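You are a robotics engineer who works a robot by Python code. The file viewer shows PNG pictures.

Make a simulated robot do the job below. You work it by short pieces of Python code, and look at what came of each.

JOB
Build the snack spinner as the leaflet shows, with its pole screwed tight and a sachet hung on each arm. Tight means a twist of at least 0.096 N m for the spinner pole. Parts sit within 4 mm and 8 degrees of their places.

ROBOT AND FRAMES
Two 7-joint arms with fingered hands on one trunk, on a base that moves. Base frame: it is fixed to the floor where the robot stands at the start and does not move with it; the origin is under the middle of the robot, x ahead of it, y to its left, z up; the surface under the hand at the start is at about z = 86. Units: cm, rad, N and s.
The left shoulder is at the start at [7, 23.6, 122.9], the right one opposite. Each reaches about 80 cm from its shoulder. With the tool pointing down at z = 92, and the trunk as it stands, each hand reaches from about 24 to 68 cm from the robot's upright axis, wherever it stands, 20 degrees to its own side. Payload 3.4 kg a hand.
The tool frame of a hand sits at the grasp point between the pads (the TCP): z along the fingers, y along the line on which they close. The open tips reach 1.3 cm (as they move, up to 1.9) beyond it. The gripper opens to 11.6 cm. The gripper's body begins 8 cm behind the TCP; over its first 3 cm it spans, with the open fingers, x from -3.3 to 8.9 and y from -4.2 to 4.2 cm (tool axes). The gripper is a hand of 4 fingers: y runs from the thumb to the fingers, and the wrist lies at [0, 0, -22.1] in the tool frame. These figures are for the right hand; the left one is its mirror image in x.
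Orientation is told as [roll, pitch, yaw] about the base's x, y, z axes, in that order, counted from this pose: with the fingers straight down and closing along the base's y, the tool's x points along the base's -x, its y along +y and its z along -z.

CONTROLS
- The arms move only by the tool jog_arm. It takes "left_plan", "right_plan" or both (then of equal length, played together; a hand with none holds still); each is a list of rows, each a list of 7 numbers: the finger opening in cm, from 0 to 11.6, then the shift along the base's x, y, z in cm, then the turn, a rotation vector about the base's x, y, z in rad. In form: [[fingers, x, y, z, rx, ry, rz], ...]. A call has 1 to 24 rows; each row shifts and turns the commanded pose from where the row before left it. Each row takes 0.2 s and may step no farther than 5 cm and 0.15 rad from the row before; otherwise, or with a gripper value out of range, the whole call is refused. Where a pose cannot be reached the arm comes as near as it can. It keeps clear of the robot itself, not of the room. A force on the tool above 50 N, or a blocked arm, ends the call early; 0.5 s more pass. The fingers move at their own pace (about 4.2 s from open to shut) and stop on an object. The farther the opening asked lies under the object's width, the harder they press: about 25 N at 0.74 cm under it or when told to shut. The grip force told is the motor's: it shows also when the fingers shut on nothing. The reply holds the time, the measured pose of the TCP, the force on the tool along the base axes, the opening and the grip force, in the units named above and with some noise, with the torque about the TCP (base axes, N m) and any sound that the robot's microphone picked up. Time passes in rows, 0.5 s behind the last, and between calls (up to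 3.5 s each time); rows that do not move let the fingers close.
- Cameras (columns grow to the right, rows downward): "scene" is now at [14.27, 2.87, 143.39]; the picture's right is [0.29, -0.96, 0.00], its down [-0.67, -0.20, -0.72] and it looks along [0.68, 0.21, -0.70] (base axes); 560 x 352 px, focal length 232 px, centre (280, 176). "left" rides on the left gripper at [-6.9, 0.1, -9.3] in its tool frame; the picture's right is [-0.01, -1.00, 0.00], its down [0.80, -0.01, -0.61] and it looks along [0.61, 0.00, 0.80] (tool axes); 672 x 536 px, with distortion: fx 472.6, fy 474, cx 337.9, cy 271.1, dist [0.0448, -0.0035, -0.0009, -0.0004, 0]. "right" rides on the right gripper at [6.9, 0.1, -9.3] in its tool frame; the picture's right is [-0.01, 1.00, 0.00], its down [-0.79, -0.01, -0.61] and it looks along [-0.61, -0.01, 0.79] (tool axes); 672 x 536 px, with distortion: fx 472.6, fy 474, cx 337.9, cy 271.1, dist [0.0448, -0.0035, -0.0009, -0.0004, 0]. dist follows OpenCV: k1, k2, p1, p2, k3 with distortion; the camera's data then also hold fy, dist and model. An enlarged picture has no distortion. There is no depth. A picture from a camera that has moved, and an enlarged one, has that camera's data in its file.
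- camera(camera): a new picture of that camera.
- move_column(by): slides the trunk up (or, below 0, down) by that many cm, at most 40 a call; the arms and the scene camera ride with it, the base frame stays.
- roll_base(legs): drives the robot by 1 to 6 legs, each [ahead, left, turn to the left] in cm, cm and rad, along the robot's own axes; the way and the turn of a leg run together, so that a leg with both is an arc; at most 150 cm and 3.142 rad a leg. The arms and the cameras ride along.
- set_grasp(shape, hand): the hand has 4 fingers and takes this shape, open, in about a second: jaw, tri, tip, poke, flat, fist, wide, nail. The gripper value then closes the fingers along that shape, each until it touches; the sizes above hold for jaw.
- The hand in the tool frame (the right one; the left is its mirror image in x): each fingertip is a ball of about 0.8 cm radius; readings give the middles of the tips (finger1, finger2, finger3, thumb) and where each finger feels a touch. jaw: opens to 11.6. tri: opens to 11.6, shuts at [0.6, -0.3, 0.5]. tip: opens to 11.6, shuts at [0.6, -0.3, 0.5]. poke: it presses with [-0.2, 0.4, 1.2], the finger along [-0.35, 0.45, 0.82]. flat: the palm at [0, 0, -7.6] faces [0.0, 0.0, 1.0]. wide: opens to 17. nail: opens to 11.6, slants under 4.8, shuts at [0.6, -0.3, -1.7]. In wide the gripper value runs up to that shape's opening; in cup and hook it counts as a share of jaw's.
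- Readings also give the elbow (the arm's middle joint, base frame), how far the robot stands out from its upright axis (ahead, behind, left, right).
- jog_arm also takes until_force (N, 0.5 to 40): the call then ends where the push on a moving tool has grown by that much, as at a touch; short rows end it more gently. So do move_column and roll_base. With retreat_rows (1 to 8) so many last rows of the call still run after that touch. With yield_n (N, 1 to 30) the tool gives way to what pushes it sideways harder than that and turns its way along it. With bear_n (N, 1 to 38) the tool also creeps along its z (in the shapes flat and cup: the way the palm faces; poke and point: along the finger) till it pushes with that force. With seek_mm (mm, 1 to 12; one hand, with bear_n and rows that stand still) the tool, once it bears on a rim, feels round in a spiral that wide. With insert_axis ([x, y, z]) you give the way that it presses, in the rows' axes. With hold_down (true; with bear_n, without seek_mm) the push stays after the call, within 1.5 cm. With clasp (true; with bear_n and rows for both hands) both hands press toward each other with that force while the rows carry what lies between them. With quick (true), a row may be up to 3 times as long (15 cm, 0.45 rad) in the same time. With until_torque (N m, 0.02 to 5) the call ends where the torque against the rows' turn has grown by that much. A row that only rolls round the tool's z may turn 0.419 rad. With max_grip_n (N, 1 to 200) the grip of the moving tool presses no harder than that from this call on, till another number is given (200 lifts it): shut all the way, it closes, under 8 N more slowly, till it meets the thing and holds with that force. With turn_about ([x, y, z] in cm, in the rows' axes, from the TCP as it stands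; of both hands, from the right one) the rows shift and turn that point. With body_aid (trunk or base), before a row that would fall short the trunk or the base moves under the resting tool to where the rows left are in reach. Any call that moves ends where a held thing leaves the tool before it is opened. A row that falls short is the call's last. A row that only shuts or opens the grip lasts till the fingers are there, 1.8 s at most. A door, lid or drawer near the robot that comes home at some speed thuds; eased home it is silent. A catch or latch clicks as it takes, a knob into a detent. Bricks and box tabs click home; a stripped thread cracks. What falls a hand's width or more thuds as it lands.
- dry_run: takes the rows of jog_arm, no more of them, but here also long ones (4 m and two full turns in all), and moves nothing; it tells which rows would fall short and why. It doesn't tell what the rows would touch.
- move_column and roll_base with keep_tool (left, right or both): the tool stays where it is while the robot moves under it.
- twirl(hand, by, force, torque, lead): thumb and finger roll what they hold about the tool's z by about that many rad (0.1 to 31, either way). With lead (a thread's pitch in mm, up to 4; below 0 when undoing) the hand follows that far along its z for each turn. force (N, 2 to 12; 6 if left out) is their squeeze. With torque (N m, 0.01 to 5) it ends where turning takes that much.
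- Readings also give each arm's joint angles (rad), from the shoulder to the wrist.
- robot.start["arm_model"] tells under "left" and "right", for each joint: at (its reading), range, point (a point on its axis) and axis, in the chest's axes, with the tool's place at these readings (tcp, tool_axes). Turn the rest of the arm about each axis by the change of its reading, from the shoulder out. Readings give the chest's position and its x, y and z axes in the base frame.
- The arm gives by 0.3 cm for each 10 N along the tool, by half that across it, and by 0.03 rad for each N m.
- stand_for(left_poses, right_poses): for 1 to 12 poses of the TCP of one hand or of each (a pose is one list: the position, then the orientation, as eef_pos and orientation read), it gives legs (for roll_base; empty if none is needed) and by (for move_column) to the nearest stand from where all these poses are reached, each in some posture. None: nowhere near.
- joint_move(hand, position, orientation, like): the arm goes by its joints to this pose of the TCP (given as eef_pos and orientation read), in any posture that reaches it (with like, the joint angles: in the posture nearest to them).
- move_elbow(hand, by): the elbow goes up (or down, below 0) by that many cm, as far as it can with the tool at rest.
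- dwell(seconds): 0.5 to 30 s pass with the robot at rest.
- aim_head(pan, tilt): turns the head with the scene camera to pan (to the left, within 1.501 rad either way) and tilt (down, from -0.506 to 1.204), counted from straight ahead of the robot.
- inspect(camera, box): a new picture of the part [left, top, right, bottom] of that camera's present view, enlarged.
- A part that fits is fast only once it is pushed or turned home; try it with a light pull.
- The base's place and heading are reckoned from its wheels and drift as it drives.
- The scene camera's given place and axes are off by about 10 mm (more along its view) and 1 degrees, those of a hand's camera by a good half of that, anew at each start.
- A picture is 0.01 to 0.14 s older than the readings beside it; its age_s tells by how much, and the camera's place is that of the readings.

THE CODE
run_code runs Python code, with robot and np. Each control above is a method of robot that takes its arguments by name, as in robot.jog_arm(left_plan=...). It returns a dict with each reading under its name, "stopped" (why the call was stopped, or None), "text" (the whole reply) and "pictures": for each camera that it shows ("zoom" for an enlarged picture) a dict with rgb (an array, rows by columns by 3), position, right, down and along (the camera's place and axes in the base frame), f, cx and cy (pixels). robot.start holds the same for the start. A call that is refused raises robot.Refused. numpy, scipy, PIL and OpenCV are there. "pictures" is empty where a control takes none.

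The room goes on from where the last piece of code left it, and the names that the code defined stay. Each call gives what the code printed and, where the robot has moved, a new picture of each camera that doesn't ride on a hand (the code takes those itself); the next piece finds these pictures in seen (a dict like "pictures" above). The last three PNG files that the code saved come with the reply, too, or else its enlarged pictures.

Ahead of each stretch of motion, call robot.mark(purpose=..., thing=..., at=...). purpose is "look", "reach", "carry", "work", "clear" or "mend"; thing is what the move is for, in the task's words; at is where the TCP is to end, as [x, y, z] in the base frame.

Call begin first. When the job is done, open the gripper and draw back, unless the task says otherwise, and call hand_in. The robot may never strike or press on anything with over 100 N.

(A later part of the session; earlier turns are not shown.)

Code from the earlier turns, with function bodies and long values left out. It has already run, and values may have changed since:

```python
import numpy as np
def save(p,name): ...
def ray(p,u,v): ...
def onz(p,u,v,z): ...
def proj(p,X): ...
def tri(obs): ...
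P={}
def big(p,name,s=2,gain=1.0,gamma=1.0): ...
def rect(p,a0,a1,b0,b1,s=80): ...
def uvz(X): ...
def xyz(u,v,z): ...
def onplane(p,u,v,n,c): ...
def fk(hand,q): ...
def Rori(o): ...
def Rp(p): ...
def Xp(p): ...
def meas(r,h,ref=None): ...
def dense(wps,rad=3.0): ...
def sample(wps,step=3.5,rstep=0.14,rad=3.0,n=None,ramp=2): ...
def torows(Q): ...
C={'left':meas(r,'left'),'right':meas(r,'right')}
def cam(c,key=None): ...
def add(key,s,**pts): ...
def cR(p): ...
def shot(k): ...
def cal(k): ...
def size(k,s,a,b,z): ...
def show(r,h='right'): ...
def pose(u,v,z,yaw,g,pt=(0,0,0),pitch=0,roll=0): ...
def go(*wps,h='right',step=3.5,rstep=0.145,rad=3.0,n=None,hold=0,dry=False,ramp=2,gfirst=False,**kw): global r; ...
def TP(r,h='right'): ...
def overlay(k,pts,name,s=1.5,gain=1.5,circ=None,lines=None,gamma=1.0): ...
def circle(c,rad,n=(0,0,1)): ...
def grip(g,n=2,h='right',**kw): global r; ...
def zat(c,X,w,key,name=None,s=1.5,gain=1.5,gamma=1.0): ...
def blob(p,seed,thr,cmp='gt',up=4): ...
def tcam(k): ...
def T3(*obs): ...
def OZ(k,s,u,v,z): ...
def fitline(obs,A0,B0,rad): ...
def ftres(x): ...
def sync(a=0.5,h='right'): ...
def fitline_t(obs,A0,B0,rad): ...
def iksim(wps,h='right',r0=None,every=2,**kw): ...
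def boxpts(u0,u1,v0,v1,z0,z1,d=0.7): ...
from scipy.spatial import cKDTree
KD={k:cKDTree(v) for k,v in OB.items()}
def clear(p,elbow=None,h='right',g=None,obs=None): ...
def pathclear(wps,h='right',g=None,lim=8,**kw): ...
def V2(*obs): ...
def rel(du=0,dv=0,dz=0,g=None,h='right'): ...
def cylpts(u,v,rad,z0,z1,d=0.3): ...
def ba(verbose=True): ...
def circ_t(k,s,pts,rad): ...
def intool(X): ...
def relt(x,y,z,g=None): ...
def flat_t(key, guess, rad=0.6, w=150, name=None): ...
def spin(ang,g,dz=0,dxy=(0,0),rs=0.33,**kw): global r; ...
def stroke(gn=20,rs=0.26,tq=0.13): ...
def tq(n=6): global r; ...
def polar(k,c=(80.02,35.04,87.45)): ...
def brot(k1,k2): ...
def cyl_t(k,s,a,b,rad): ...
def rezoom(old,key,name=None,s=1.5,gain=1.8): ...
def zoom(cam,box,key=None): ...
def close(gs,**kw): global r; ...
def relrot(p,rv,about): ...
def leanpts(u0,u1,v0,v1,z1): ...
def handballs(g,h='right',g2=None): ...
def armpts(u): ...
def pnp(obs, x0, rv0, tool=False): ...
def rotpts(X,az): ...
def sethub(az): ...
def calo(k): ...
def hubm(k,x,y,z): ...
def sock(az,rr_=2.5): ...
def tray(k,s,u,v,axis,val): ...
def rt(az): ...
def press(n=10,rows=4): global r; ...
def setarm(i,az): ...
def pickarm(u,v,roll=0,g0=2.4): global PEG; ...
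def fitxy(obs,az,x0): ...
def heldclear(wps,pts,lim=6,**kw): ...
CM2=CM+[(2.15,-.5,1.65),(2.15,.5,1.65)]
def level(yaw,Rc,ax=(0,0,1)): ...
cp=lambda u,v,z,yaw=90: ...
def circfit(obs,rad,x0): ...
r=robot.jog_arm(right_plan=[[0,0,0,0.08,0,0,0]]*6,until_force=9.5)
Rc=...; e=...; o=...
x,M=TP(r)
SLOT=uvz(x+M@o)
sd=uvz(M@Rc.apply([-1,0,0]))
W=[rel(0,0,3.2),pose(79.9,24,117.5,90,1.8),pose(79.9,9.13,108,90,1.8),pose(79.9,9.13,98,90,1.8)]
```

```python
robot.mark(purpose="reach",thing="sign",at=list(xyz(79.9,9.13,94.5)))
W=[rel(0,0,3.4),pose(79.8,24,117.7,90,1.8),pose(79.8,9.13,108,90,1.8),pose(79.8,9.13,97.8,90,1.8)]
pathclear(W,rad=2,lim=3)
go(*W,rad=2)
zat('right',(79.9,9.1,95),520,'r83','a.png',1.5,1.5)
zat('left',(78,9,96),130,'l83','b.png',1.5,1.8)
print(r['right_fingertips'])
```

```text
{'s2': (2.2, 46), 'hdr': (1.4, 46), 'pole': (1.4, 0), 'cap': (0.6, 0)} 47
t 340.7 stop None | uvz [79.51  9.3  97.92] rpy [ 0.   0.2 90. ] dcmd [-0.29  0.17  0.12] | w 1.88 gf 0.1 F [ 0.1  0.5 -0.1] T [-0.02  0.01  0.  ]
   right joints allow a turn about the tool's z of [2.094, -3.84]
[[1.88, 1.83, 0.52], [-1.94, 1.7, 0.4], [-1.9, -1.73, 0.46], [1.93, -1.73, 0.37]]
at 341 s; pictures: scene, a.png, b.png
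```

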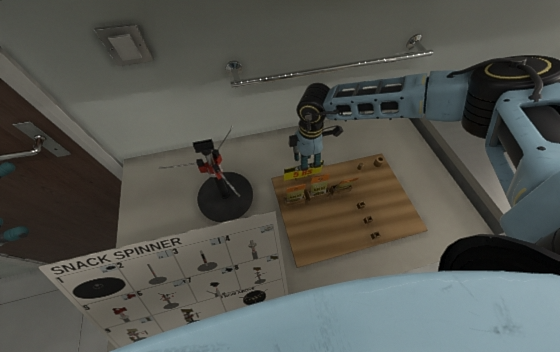

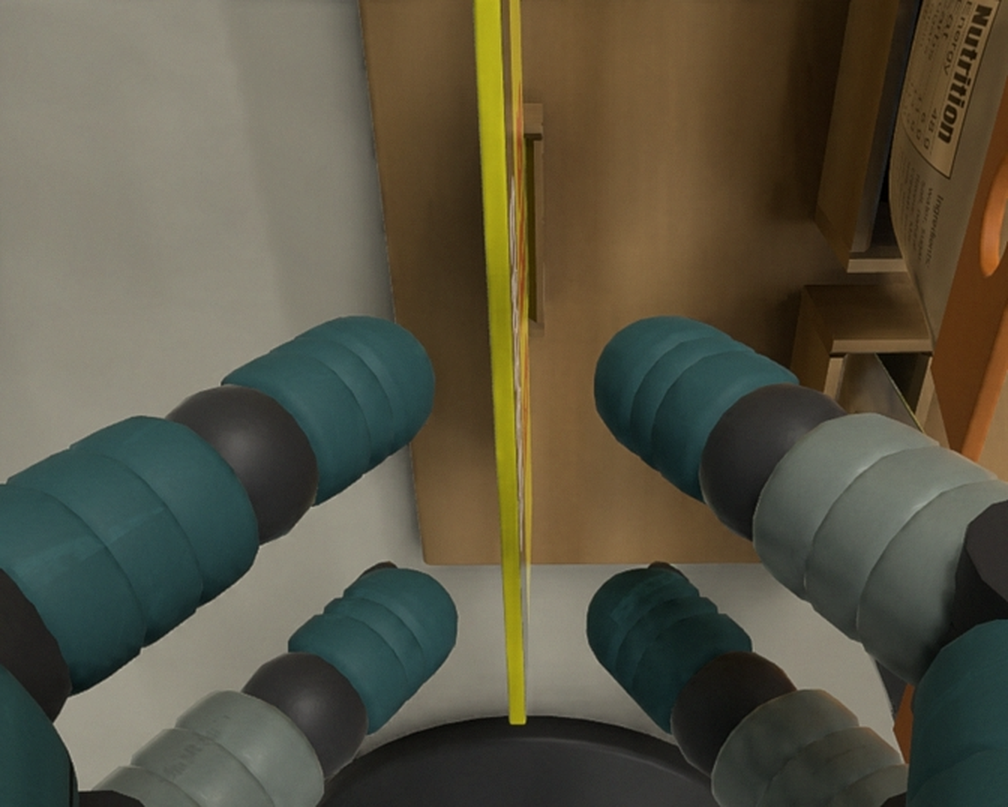

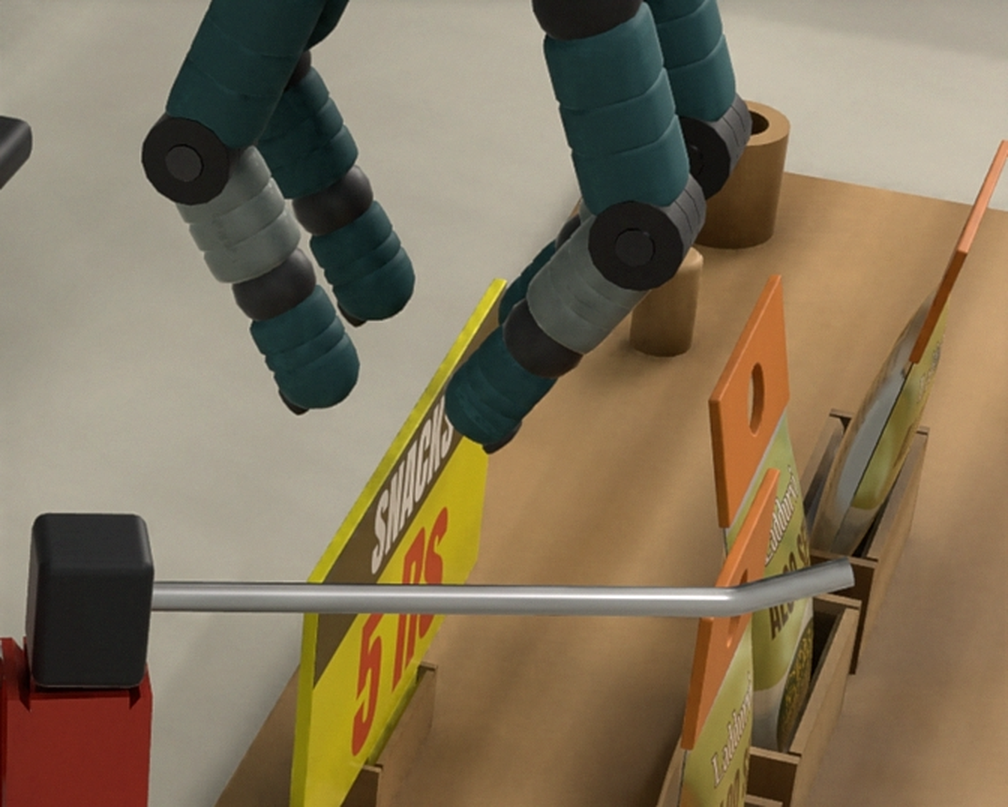

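```python
a=OZ('r83',1.5,487,2,95.35); b=OZ('r83',1.5,517.5,724,95.35); print(a,b,intool(a),intool(b))
print(OZ('r83',1.5,543,133,88.3),OZ('r83',1.5,545,335,88.3))
su=(a[0]+b[0])/2
m=meas(r,'right',C['right']); 
go(rel(su-m[0]-0.05,b[1]-6.5-m[1],-1.0,g=1.5),rel(su-m[0]-0.05,b[1]-6.5-m[1],94.55-m[2],g=1.5),step=1.0,rad=0.5,until_force=3)
print(intool(a),intool(b))
rezoom('r83','r84','a.png',1.5,1.5); rezoom('l83','l84','b.png')
```

```text
[79.883  3.965 95.35 ] [79.833 15.748 95.35 ] [ 5.324 -0.378  2.586] [-6.459 -0.32   2.551]
[79.326  7.145 88.3  ] [79.313 11.321 88.3  ]
t 342.8 stop None | uvz [79.91  9.28 94.42] rpy [-0.1  0.2 90. ] dcmd [-0.19  0.2  -0.01] | w 1.44 gf 0.1 F [ 0.   0.1 -0.7] T [ 0.01 -0.01 -0.01]
   right joints allow a turn about the tool's z of [2.094, -3.84]
[ 5.323  0.023 -0.914] [-6.46   0.081 -0.95 ]
at 343 s; pictures: scene, a.png, b.png
```

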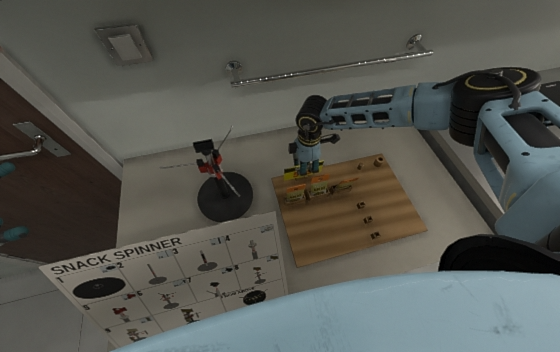

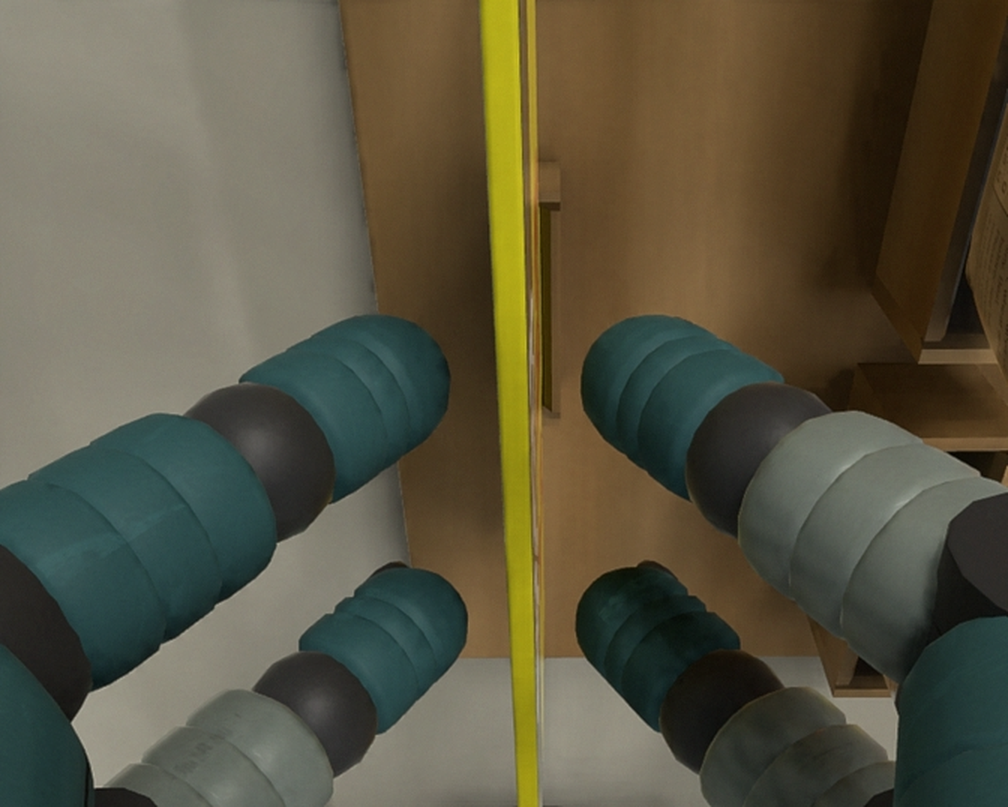

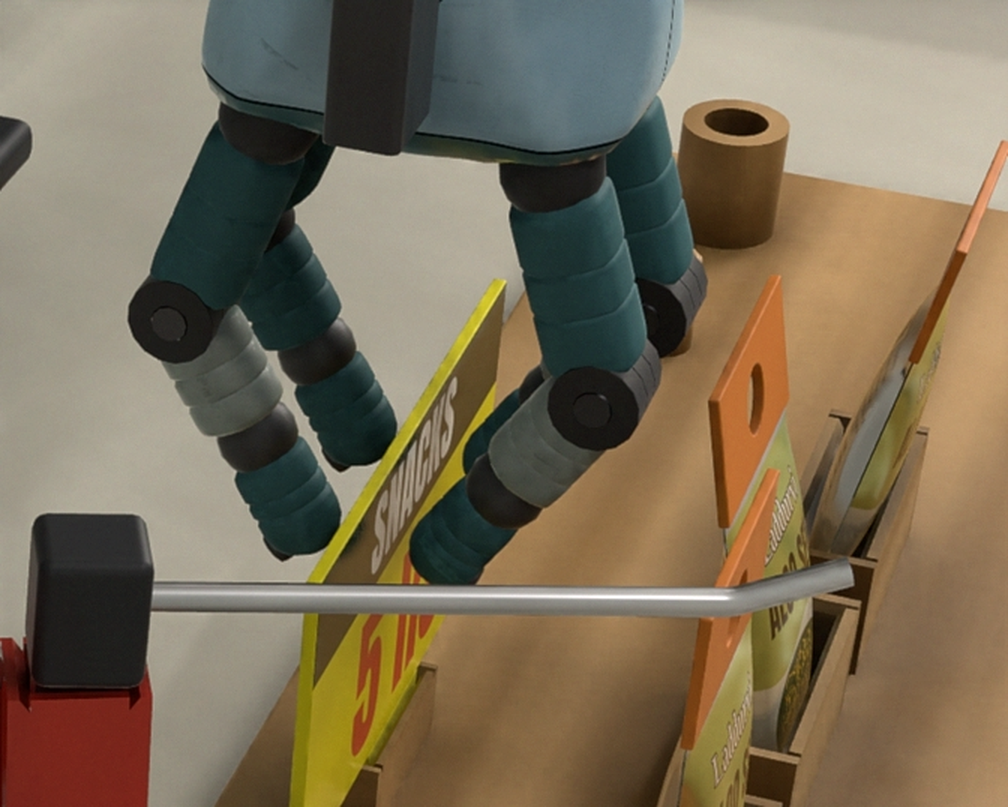

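```python
close([1.1,0.7,0.3,0.0,0.0,0.0])
rezoom('r83','r85','a.png',1.5,1.5); rezoom('l82','l85','b.png')
```

```text
t 344.6 stop None | uvz [79.88  9.29 94.4 ] rpy [-0.1  0.1 90. ] dcmd [-0.22  0.21 -0.03] | w 0.64 gf 25.1 F [ 0.2  0.2 -0.5] T [0.02 0.01 0.01]
   left_mean force [-0.02, -0.27, -0.08]
   right_mean force [-0.11, -0.04, 0.15]
   right_touch [[1.91, 0.11, 0.33], [-1.96, 0.06, 0.26], [-1.93, -0.28, 0.19], [1.84, -0.25, 0.24]]
   right joints allow a turn about the tool's z of [2.094, -3.84]
[[1.93, 0.46, 0.16], [-1.92, 0.57, 0.32], [-1.86, -0.79, 0.39], [1.89, -0.67, 0.22]]
at 345 s; pictures: scene, a.png, b.png
```

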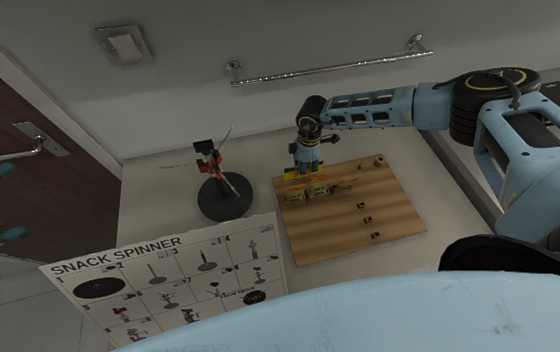

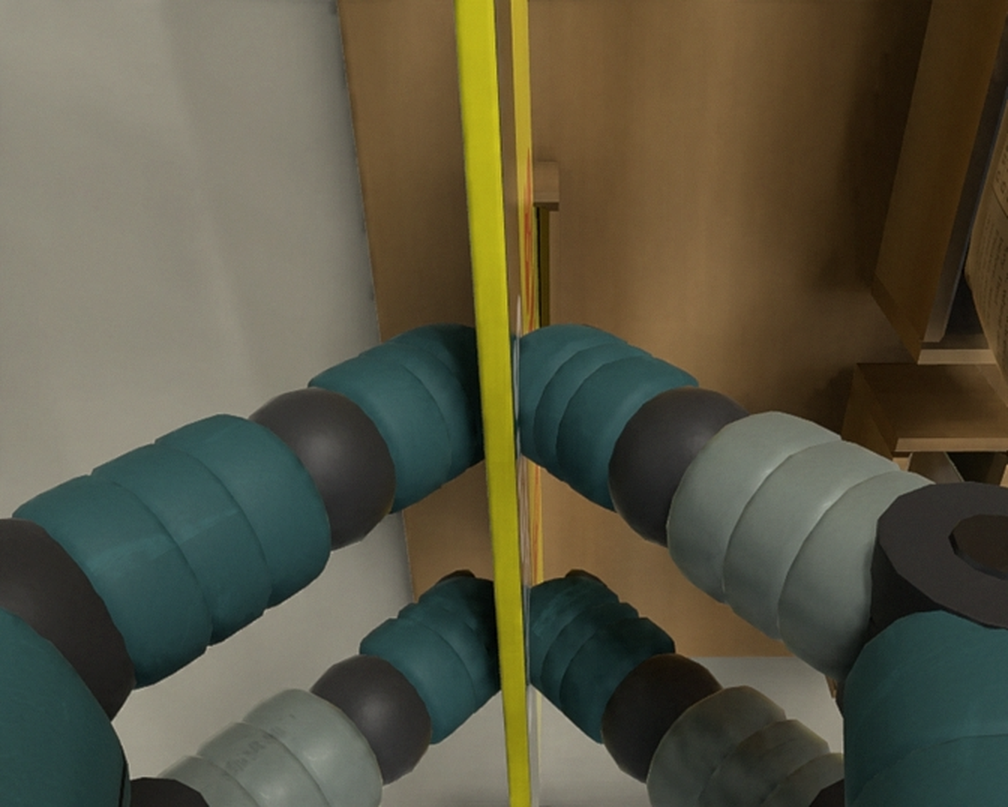

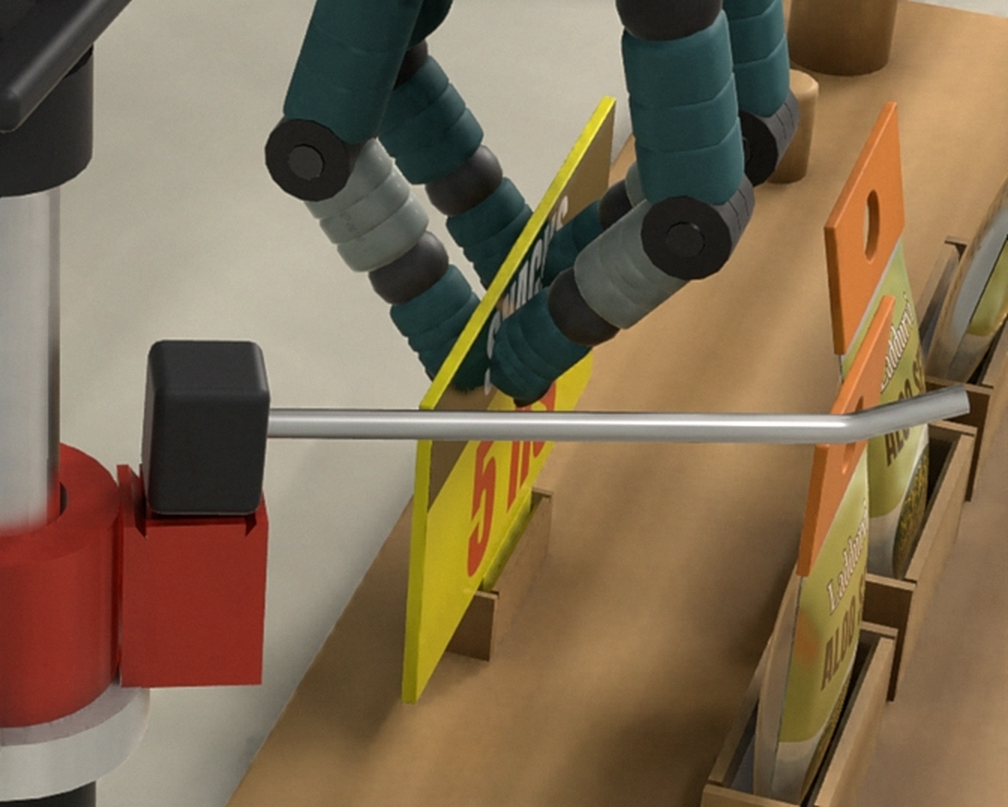

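```python
print(uvz(np.array(r['right_elbow'])), r['right_joint angles'])
big(P['shelf'],'a.png',2,1.3)
zat('scene',(76,0,121),260,'s86','b.png',2,1.4)
big(cam('left','L86'),'c.png',1.5,1.6)
```

```text
[ 60.893  -9.242 131.44 ] [1.295, 0.656, -1.888, 1.461, -1.763, 1.07, 0.89]
at 345 s; pictures: a.png, b.png, c.png
```

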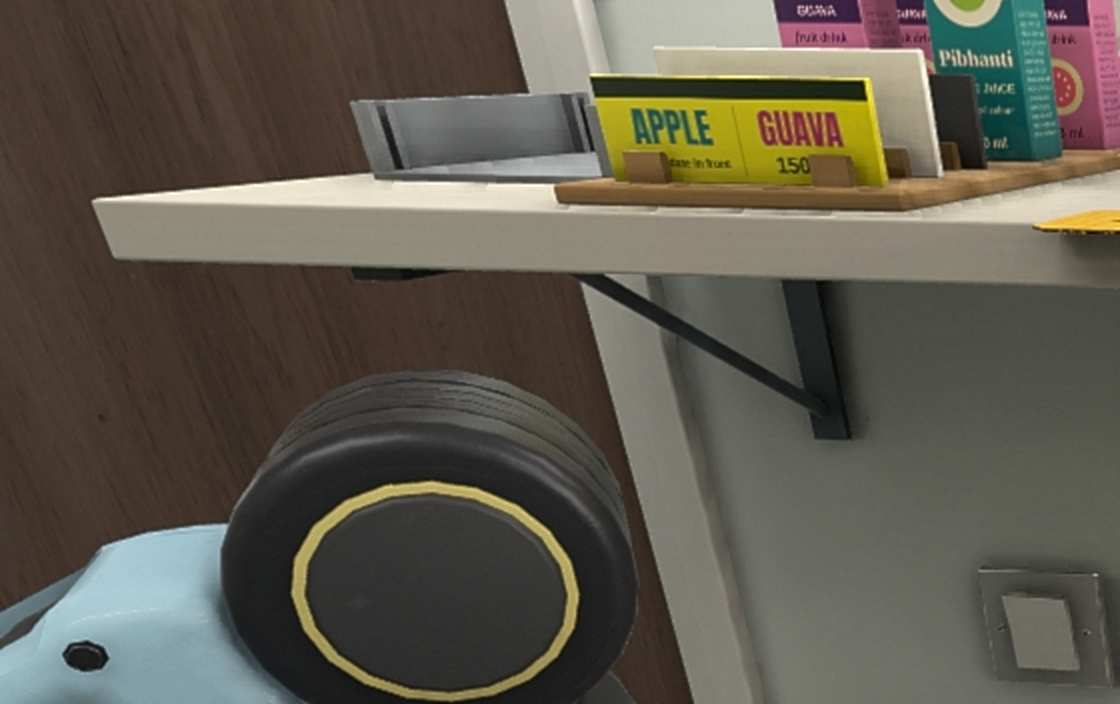

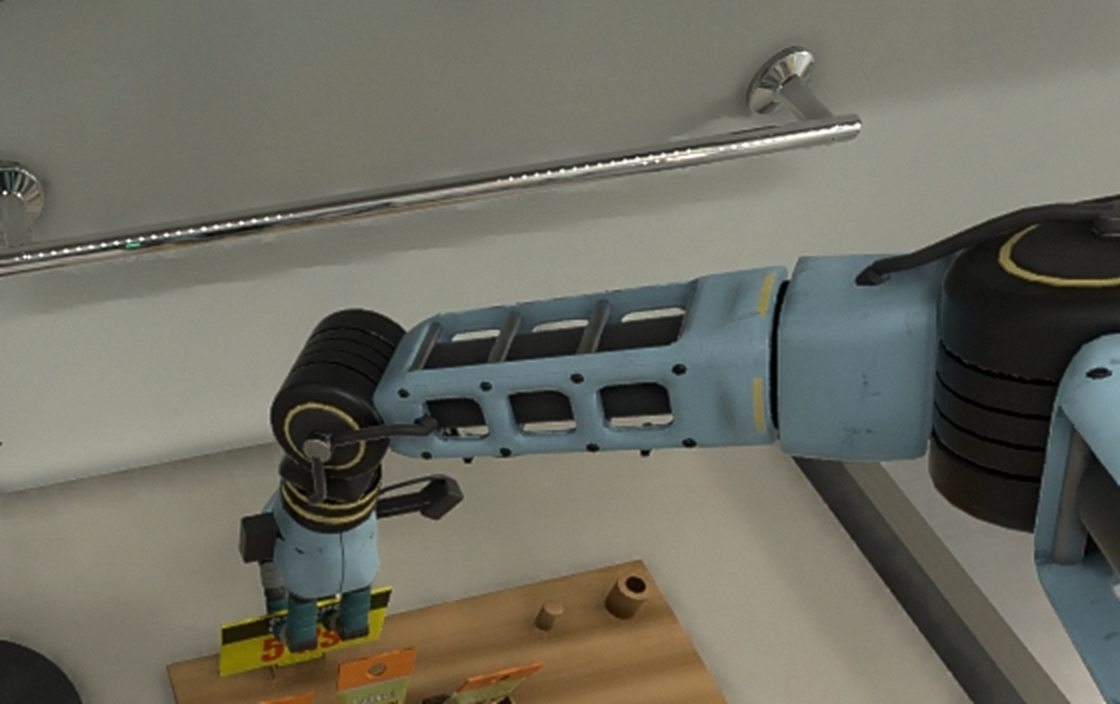

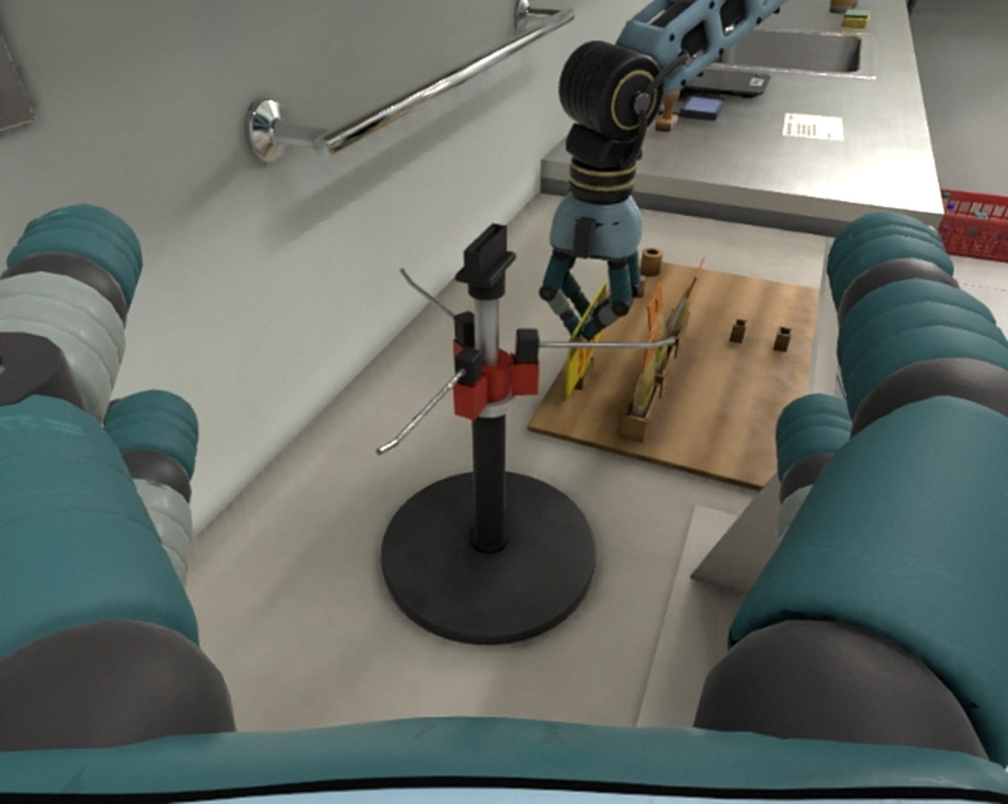

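```python
KD.pop('hdr',None)
SG=[(x,0,z) for x in np.linspace(-6.5,6.5,14) for z in (-1.1,2,5.9)]+[(x,0,7.5) for x in (-1.8,0,1.8)]
W=[rel(0,0,6),pose(80,12,112,90,0),pose(80,23,122.9,90,0),pose(79.95,35.05,122.9,90,0),pose(79.95,35.05,122.5,90,0)]
pathclear(W,rad=3,lim=4); heldclear(W,SG,rad=3); iksim(W,every=4)
robot.mark(purpose="carry",thing="sign into the cap's slot",at=list(xyz(80,35.07,120.2)))
go(rel(0,0,2.6),step=0.9,until_force=6,ramp=1)
rezoom('l82','l87','b.png'); rezoom('s82','s87','a.png',2,1.5)
```

```text
{'s2': (0.9, 0), 's3': (2.7, 0), 'shelf': (0.8, 37)} 49
held {'s2': (5.6, 16), 'pole': (3.0, 67), 'cap': (0.7, 67)} 68
0 [ 1.29  0.64 -1.88  1.43 -1.75  1.07  0.87] elb [ 61.  -9. 132.] wr [ 80.   9. 117.]
4 [ 1.48  0.74 -1.82  1.64 -1.66  1.27  0.93] elb [ 60. -11. 136.] wr [ 80.  10. 127.]
8 [ 1.66  0.61 -1.69  1.66 -1.5   1.5   1.05] elb [ 63.  -8. 141.] wr [ 80.  17. 139.]
12 [ 1.75  0.23 -1.61  1.39 -1.4   1.6   1.16] elb [ 65.   2. 144.] wr [ 80.  28. 145.]
15 [ 1.74 -0.01 -1.61  1.15 -1.4   1.6   1.17] elb [ 65.   8. 143.] wr [ 80.  35. 145.]
t 346.1 stop None | uvz [79.88  9.19 97.01] rpy [-0.2  0.  90.1] dcmd [-0.22  0.11 -0.02] | w 0.66 gf 25.4 F [0.2 0.7 0.4] T [-0.02  0.01  0.  ]
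   right_touch [[1.89, 0.08, 0.24], [-1.9, 0.12, 0.31], [-1.86, -0.17, 0.32], [1.87, -0.18, 0.2]]
   right joints allow a turn about the tool's z of [2.094, -3.84]
at 346 s; pictures: scene, b.png, a.png
```

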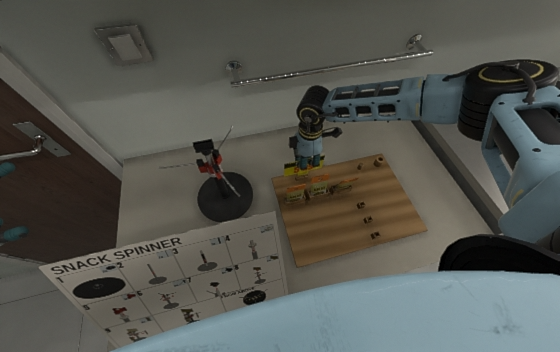

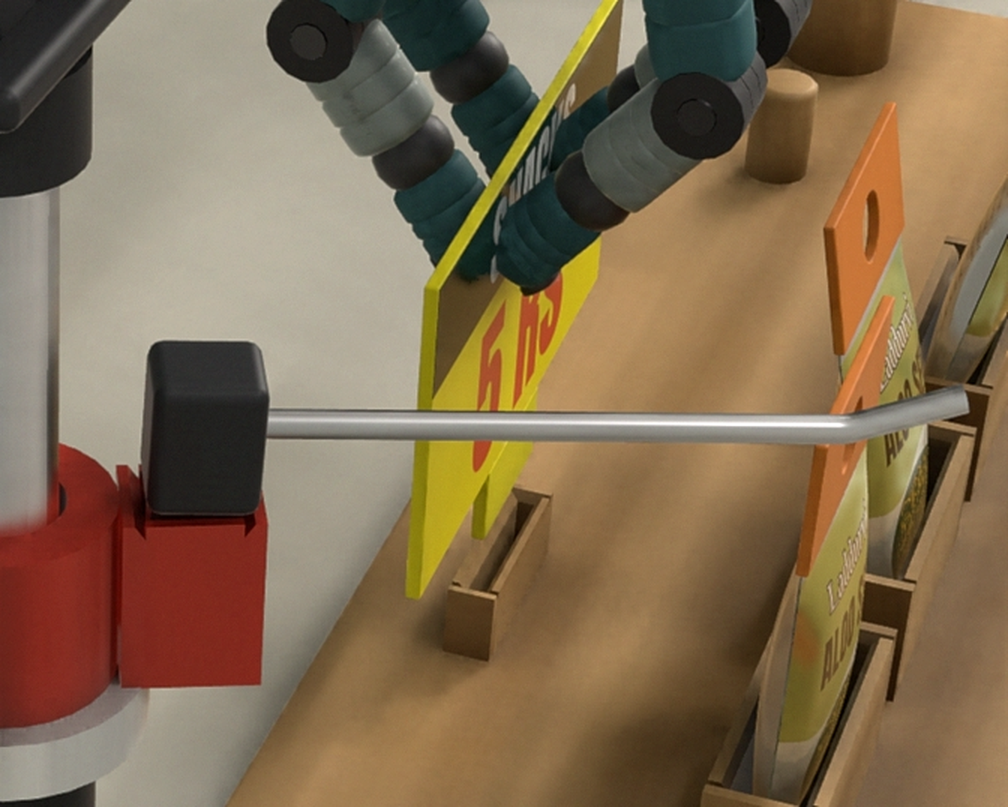

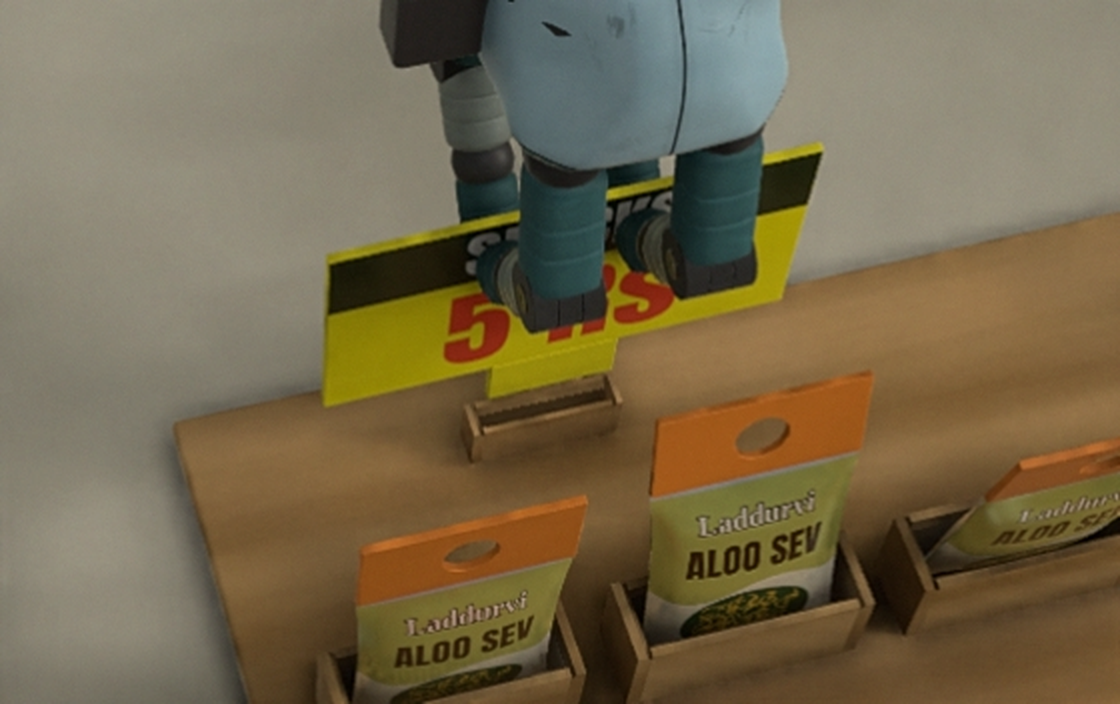

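```python
o,Rs,e=pnp([('s87',2,329,264,(-.15,6.5,8.5)),('s87',2,823,154,(-.15,-6.5,8.5)),('s87',2,325,406,(-.15,6.5,1.5)),('s87',2,781,299,(-.15,-6.5,1.5)),('s87',2,489,398,(-.15,1.8,0)),('s87',2,611,369,(-.15,-1.8,0)),('l87',1.5,438,290,(-.15,6.5,8.5)),('l87',1.5,420,598,(-.15,6.5,1.5)),('l87',1.5,485,539,(-.15,1.8,0))],[79.9,9.2,89.5],[0,0,0])
print(o,Rs.as_euler('xyz',degrees=True),e); TB=intool(o); print(TB)
```

```text
[79.962  9.065 89.48 ] [-0.483  0.652  1.325] [-0.2  2.7  0.1 -1.5  0.   4.  -0.   1.3 -0.   1.6  1.   0.7  0.  -1.5
 -0.8  1.  -2.1 -4. ]
[ 0.124 -0.055  7.53 ]
at 346 s; pictures: none, as the robot has not moved
```

```python
W=[pose(80.05,11,110,90,0),pose(80,22.5,123.0,90,0),pose(79.95,35.05,123.0,90,0),pose(79.95,35.05,122.7,90,0)]
heldclear(W,SG,rad=3)
go(*W,rad=3)
print(uvz(np.array(r['right_elbow'])))
zat('left',(80,35.05,115.5),200,'l88','a.png',1.5,1.8)
zat('scene',(80,35.05,116),93,'s88','b.png',2,1.7)
x,M=TP(r); print(uvz(x+M@TB),SLOT)
big(cam('right','R88'),'c.png',1.5,1.5)
```

```text
held {'s2': (5.6, 10), 'pole': (3.2, 63), 'cap': (0.9, 63)} 64
t 349.7 stop None | uvz [ 79.78  35.13 122.67] rpy [-0.1  0.1 90.1] dcmd [-0.17  0.08 -0.03] | w 0.66 gf 25.3 F [-0.6  0.7 -0.6] T [ 0.02  0.01 -0.01]
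   right_touch [[1.9, 0.09, 0.24], [-1.89, 0.18, 0.33], [-1.9, -0.21, 0.3], [1.96, -0.26, 0.19]]
   right joints allow a turn about the tool's z of [1.745, -4.189]
[ 65.508   8.114 143.31 ]
[ 79.851  34.996 115.14 ] [ 80.043  35.076 114.23 ]
at 350 s; pictures: scene, a.png, b.png, c.png
```

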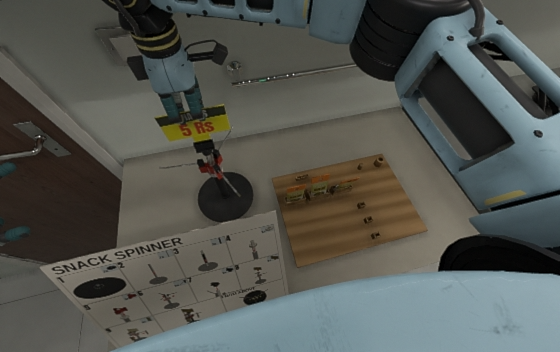

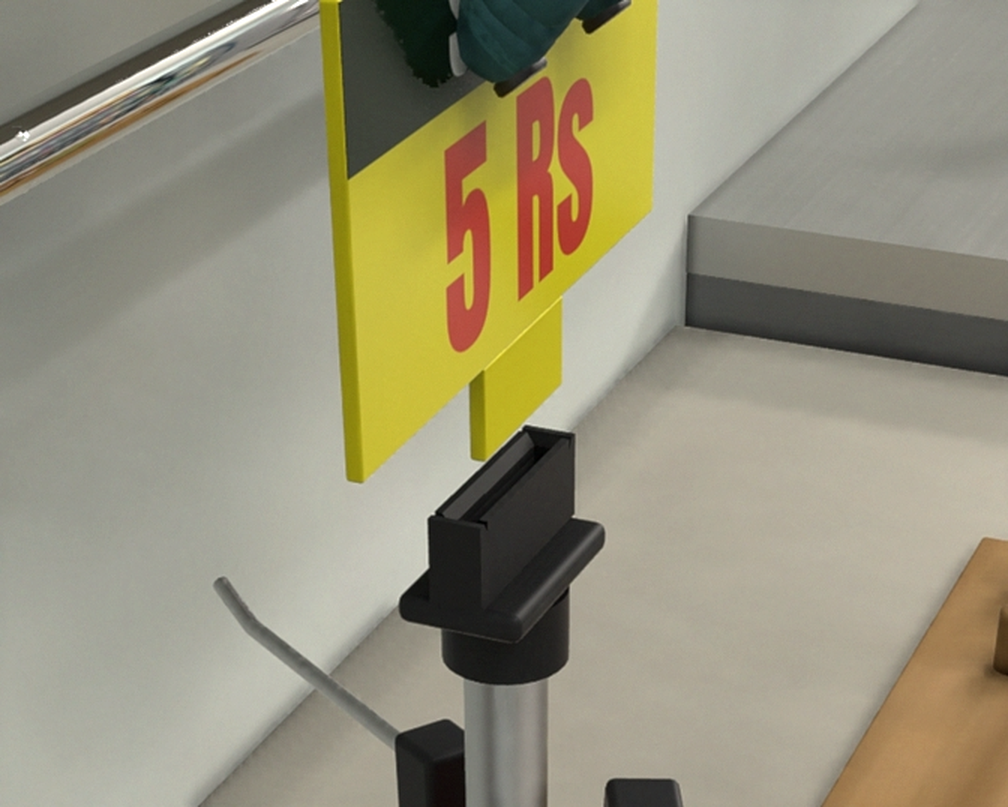

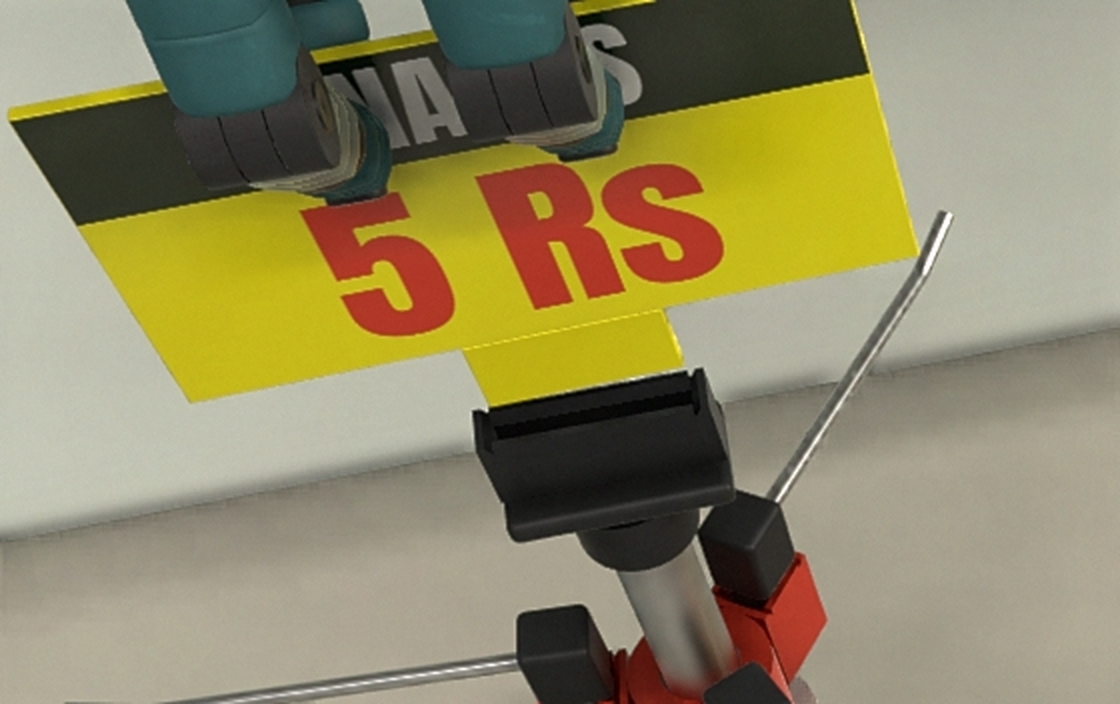

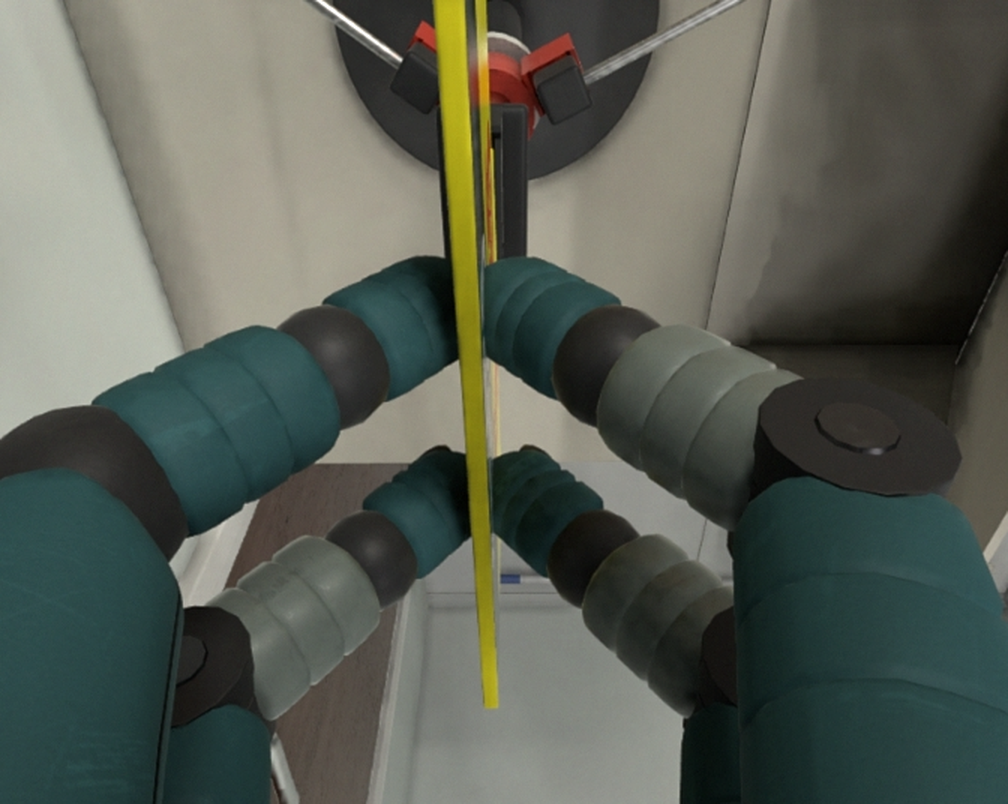

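```python
o,Rs,e=pnp([('s88',2,192,403,(-.15,6.5,1.5)),('s88',2,918,256,(-.15,-6.5,1.5)),('s88',2,490,407,(-.15,1.8,0)),('s88',2,682,367,(-.15,-1.8,0)),('s88',2,10,121,(-.15,6.5,8.5)),('s88',2,463,349,(-.15,1.8,1.5)),('s88',2,662,309,(-.15,-1.8,1.5)),('l88',1.5,364,483,(-.15,6.5,1.5)),('l88',1.5,652,210,(-.15,-6.5,1.5)),('l88',1.5,486,461,(-.15,1.8,0)),('l88',1.5,562,383,(-.15,-1.8,0))],[79.9,35,115],[0,0,0])
print(o,Rs.as_euler('xyz',degrees=True),e)
o2,R2,e=pnp([('l88',1.5,428,518,(.5,2.15,0)),('l88',1.5,482,526,(-.5,2.15,0)),('l88',1.5,526,426,(.5,-2.15,0)),('l88',1.5,575,433,(-.5,-2.15,0)),('l88',1.5,482,611,(-.5,2.15,-1.65)),('s88',2,473,411,(.5,2.15,0)),('s88',2,477,454,(-.5,2.15,0)),('s88',2,703,367,(.5,-2.15,0)),('s88',2,713,408,(-.5,-2.15,0))],[80,35,114.2],[0,0,0])
print(o2,R2.as_euler('xyz',degrees=True),e); print(o2-o)
```

```text
[ 79.862  34.843 115.216] [-0.33   1.515  1.292] [ 0.3  4.5  1.4  2.5 -0.8  1.7  1.4  1.  -0.3 -0.2 -0.5  3.6  0.8  2.7
 -0.8 -0.2 -3.2 -0.5 -0.7 -5.1 -0.8 -5.4]
[ 80.042  35.017 114.11 ] [0.762 0.599 0.196] [-0.2 -1.8 -0.9 -0.8 -1.  -1.1 -0.5 -0.2  0.2  0.6  0.6  2.8  0.5  1.6
  0.7  3.8 -1.4  3.2]
[ 0.179  0.173 -1.107]
at 350 s; pictures: none, as the robot has not moved
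```

```python
p=rel(0.18,0.14,-0.6)
go(p,step=0.3,ramp=0)
x,M=TP(r); print(uvz(x+M@TB),SLOT)
zat('left',(80,35.05,114.5),112,'l89','a.png',1.5,2.2); rezoom('s88','s89','b.png',2,1.9)
```

```text
t 350.6 stop None | uvz [ 80.01  35.38 122.13] rpy [-0.1  0.1 90.1] dcmd [-0.12  0.19  0.03] | w 0.66 gf 24.7 F [ 1.3  0.8 -0.2] T [0.01 0.03 0.05]
   right_touch [[1.86, 0.07, 0.24], [-1.88, 0.09, 0.35], [-1.84, -0.21, 0.32], [1.89, -0.21, 0.23]]
   right joints allow a turn about the tool's z of [1.92, -4.189]
[ 80.082  35.243 114.6  ] [ 80.043  35.076 114.23 ]
at 351 s; pictures: scene, a.png, b.png
```

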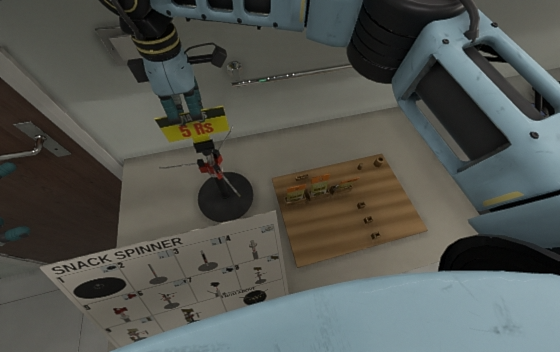

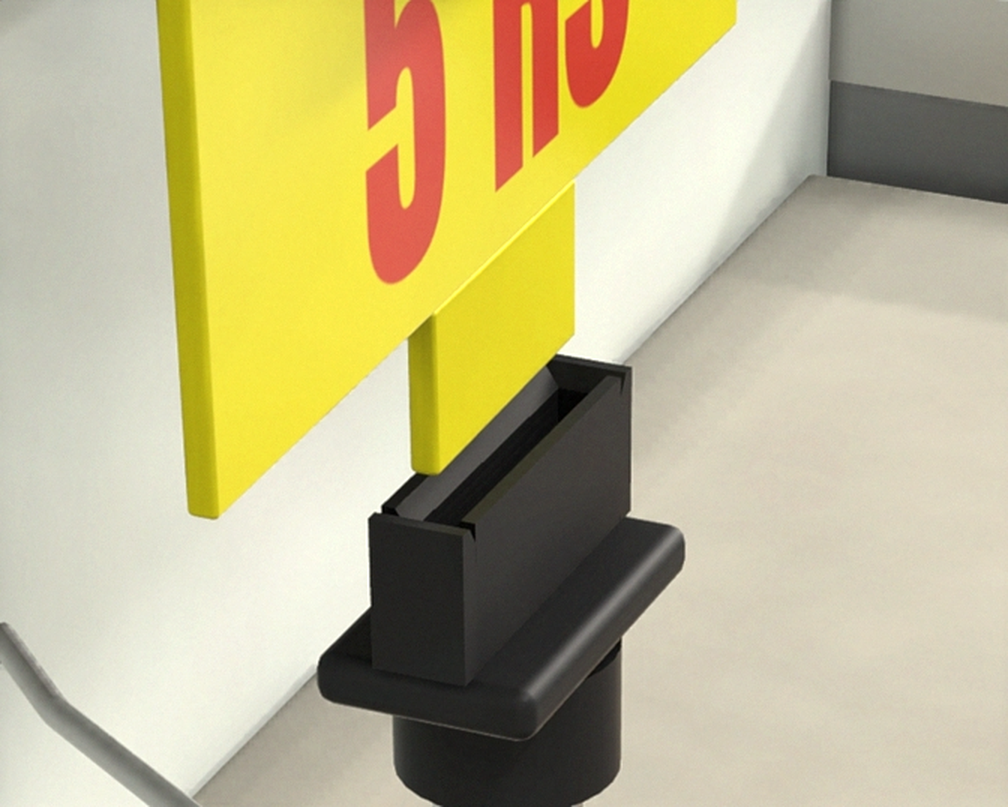

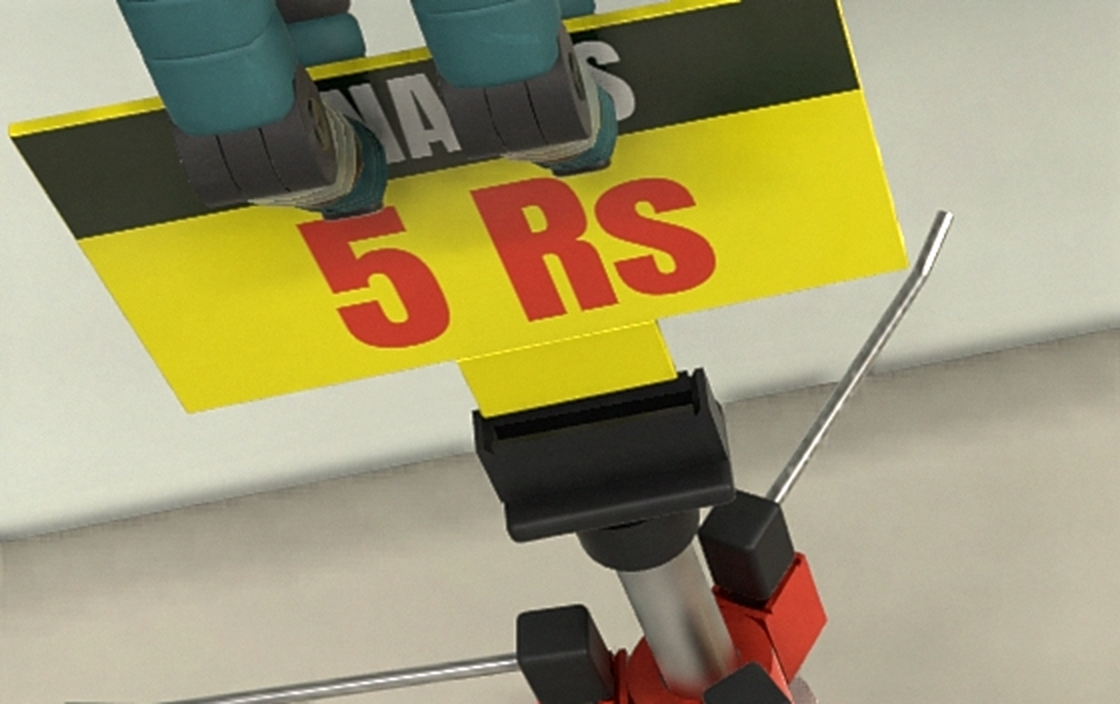

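```python
tb,e1=fitxy([('l89',1.5,411,473,(.15,1.8,0)),('l89',1.5,440,477,(-.15,1.8,0)),('l89',1.5,575,334,(-.15,-1.8,0)),('s89',2,485,418,(-.15,1.8,0)),('s89',2,677,378,(-.15,-1.8,0))],0,np.array([80,35,114.6]))
sl,e2=fitxy([('l89',1.5,368,518,(.5,2.15,0)),('l89',1.5,464,534,(-.5,2.15,0)),('l89',1.5,631,367,(-.5,-2.15,0)),('s89',2,473,411,(.5,2.15,0)),('s89',2,477,454,(-.5,2.15,0)),('s89',2,703,367,(.5,-2.15,0)),('s89',2,713,408,(-.5,-2.15,0))],0,np.array([80,35,114.2]))
d=sl-tb; print(tb,e1,sl,e2,d)
assert np.abs(d[:2]).max()<0.3
go(rel(d[0],d[1],-0.25),rel(d[0],d[1],-2.5),step=0.22,rad=0.1,until_force=4.5,ramp=0)
x,M=TP(r); print(uvz(x+M@TB),SLOT)
rezoom('l89','l90','a.png',1.5,2.2); rezoom('s88','s90','b.png',2,1.9)
```

```text
[ 80.096  35.09  114.521] [-2.4 -2.  -2.8 -1.1  3.1  1.   0.3  3.2  1.6  4.8] [ 80.057  35.014 114.101] [-0.4 -1.4 -1.6  0.1 -0.7 -1.6  1.2  2.6  1.   1.7  0.9  3.  -1.2  2.5] [-0.038 -0.076 -0.42 ]
t 353.7 stop stopped in row 12 (right hand): the force on the tool changed by as much as was asked; the commanded pose now lies on the row's line, as far along as the tool got | uvz [ 80.    35.26 119.99] rpy [-0.1  0.1 90.1] dcmd [-0.09  0.15  0.39] | w 0.67 gf 24.7 F [-0.9 -0.4 -0.4] T [-0.05  0.01 -0.04]
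   right_touch [[1.79, 0.12, 0.2], [-1.92, 0.13, 0.18], [-1.8, -0.22, 0.11], [1.81, -0.21, 0.21]]
   right joints allow a turn about the tool's z of [1.745, -4.189]
   stopped in row 12 (right hand) the force on the tool changed by as much as was asked; the commanded pose now lies on the row's line, as far along as the tool got
[ 80.073  35.123 112.46 ] [ 80.043  35.076 114.23 ]
at 354 s; pictures: scene, a.png, b.png
```

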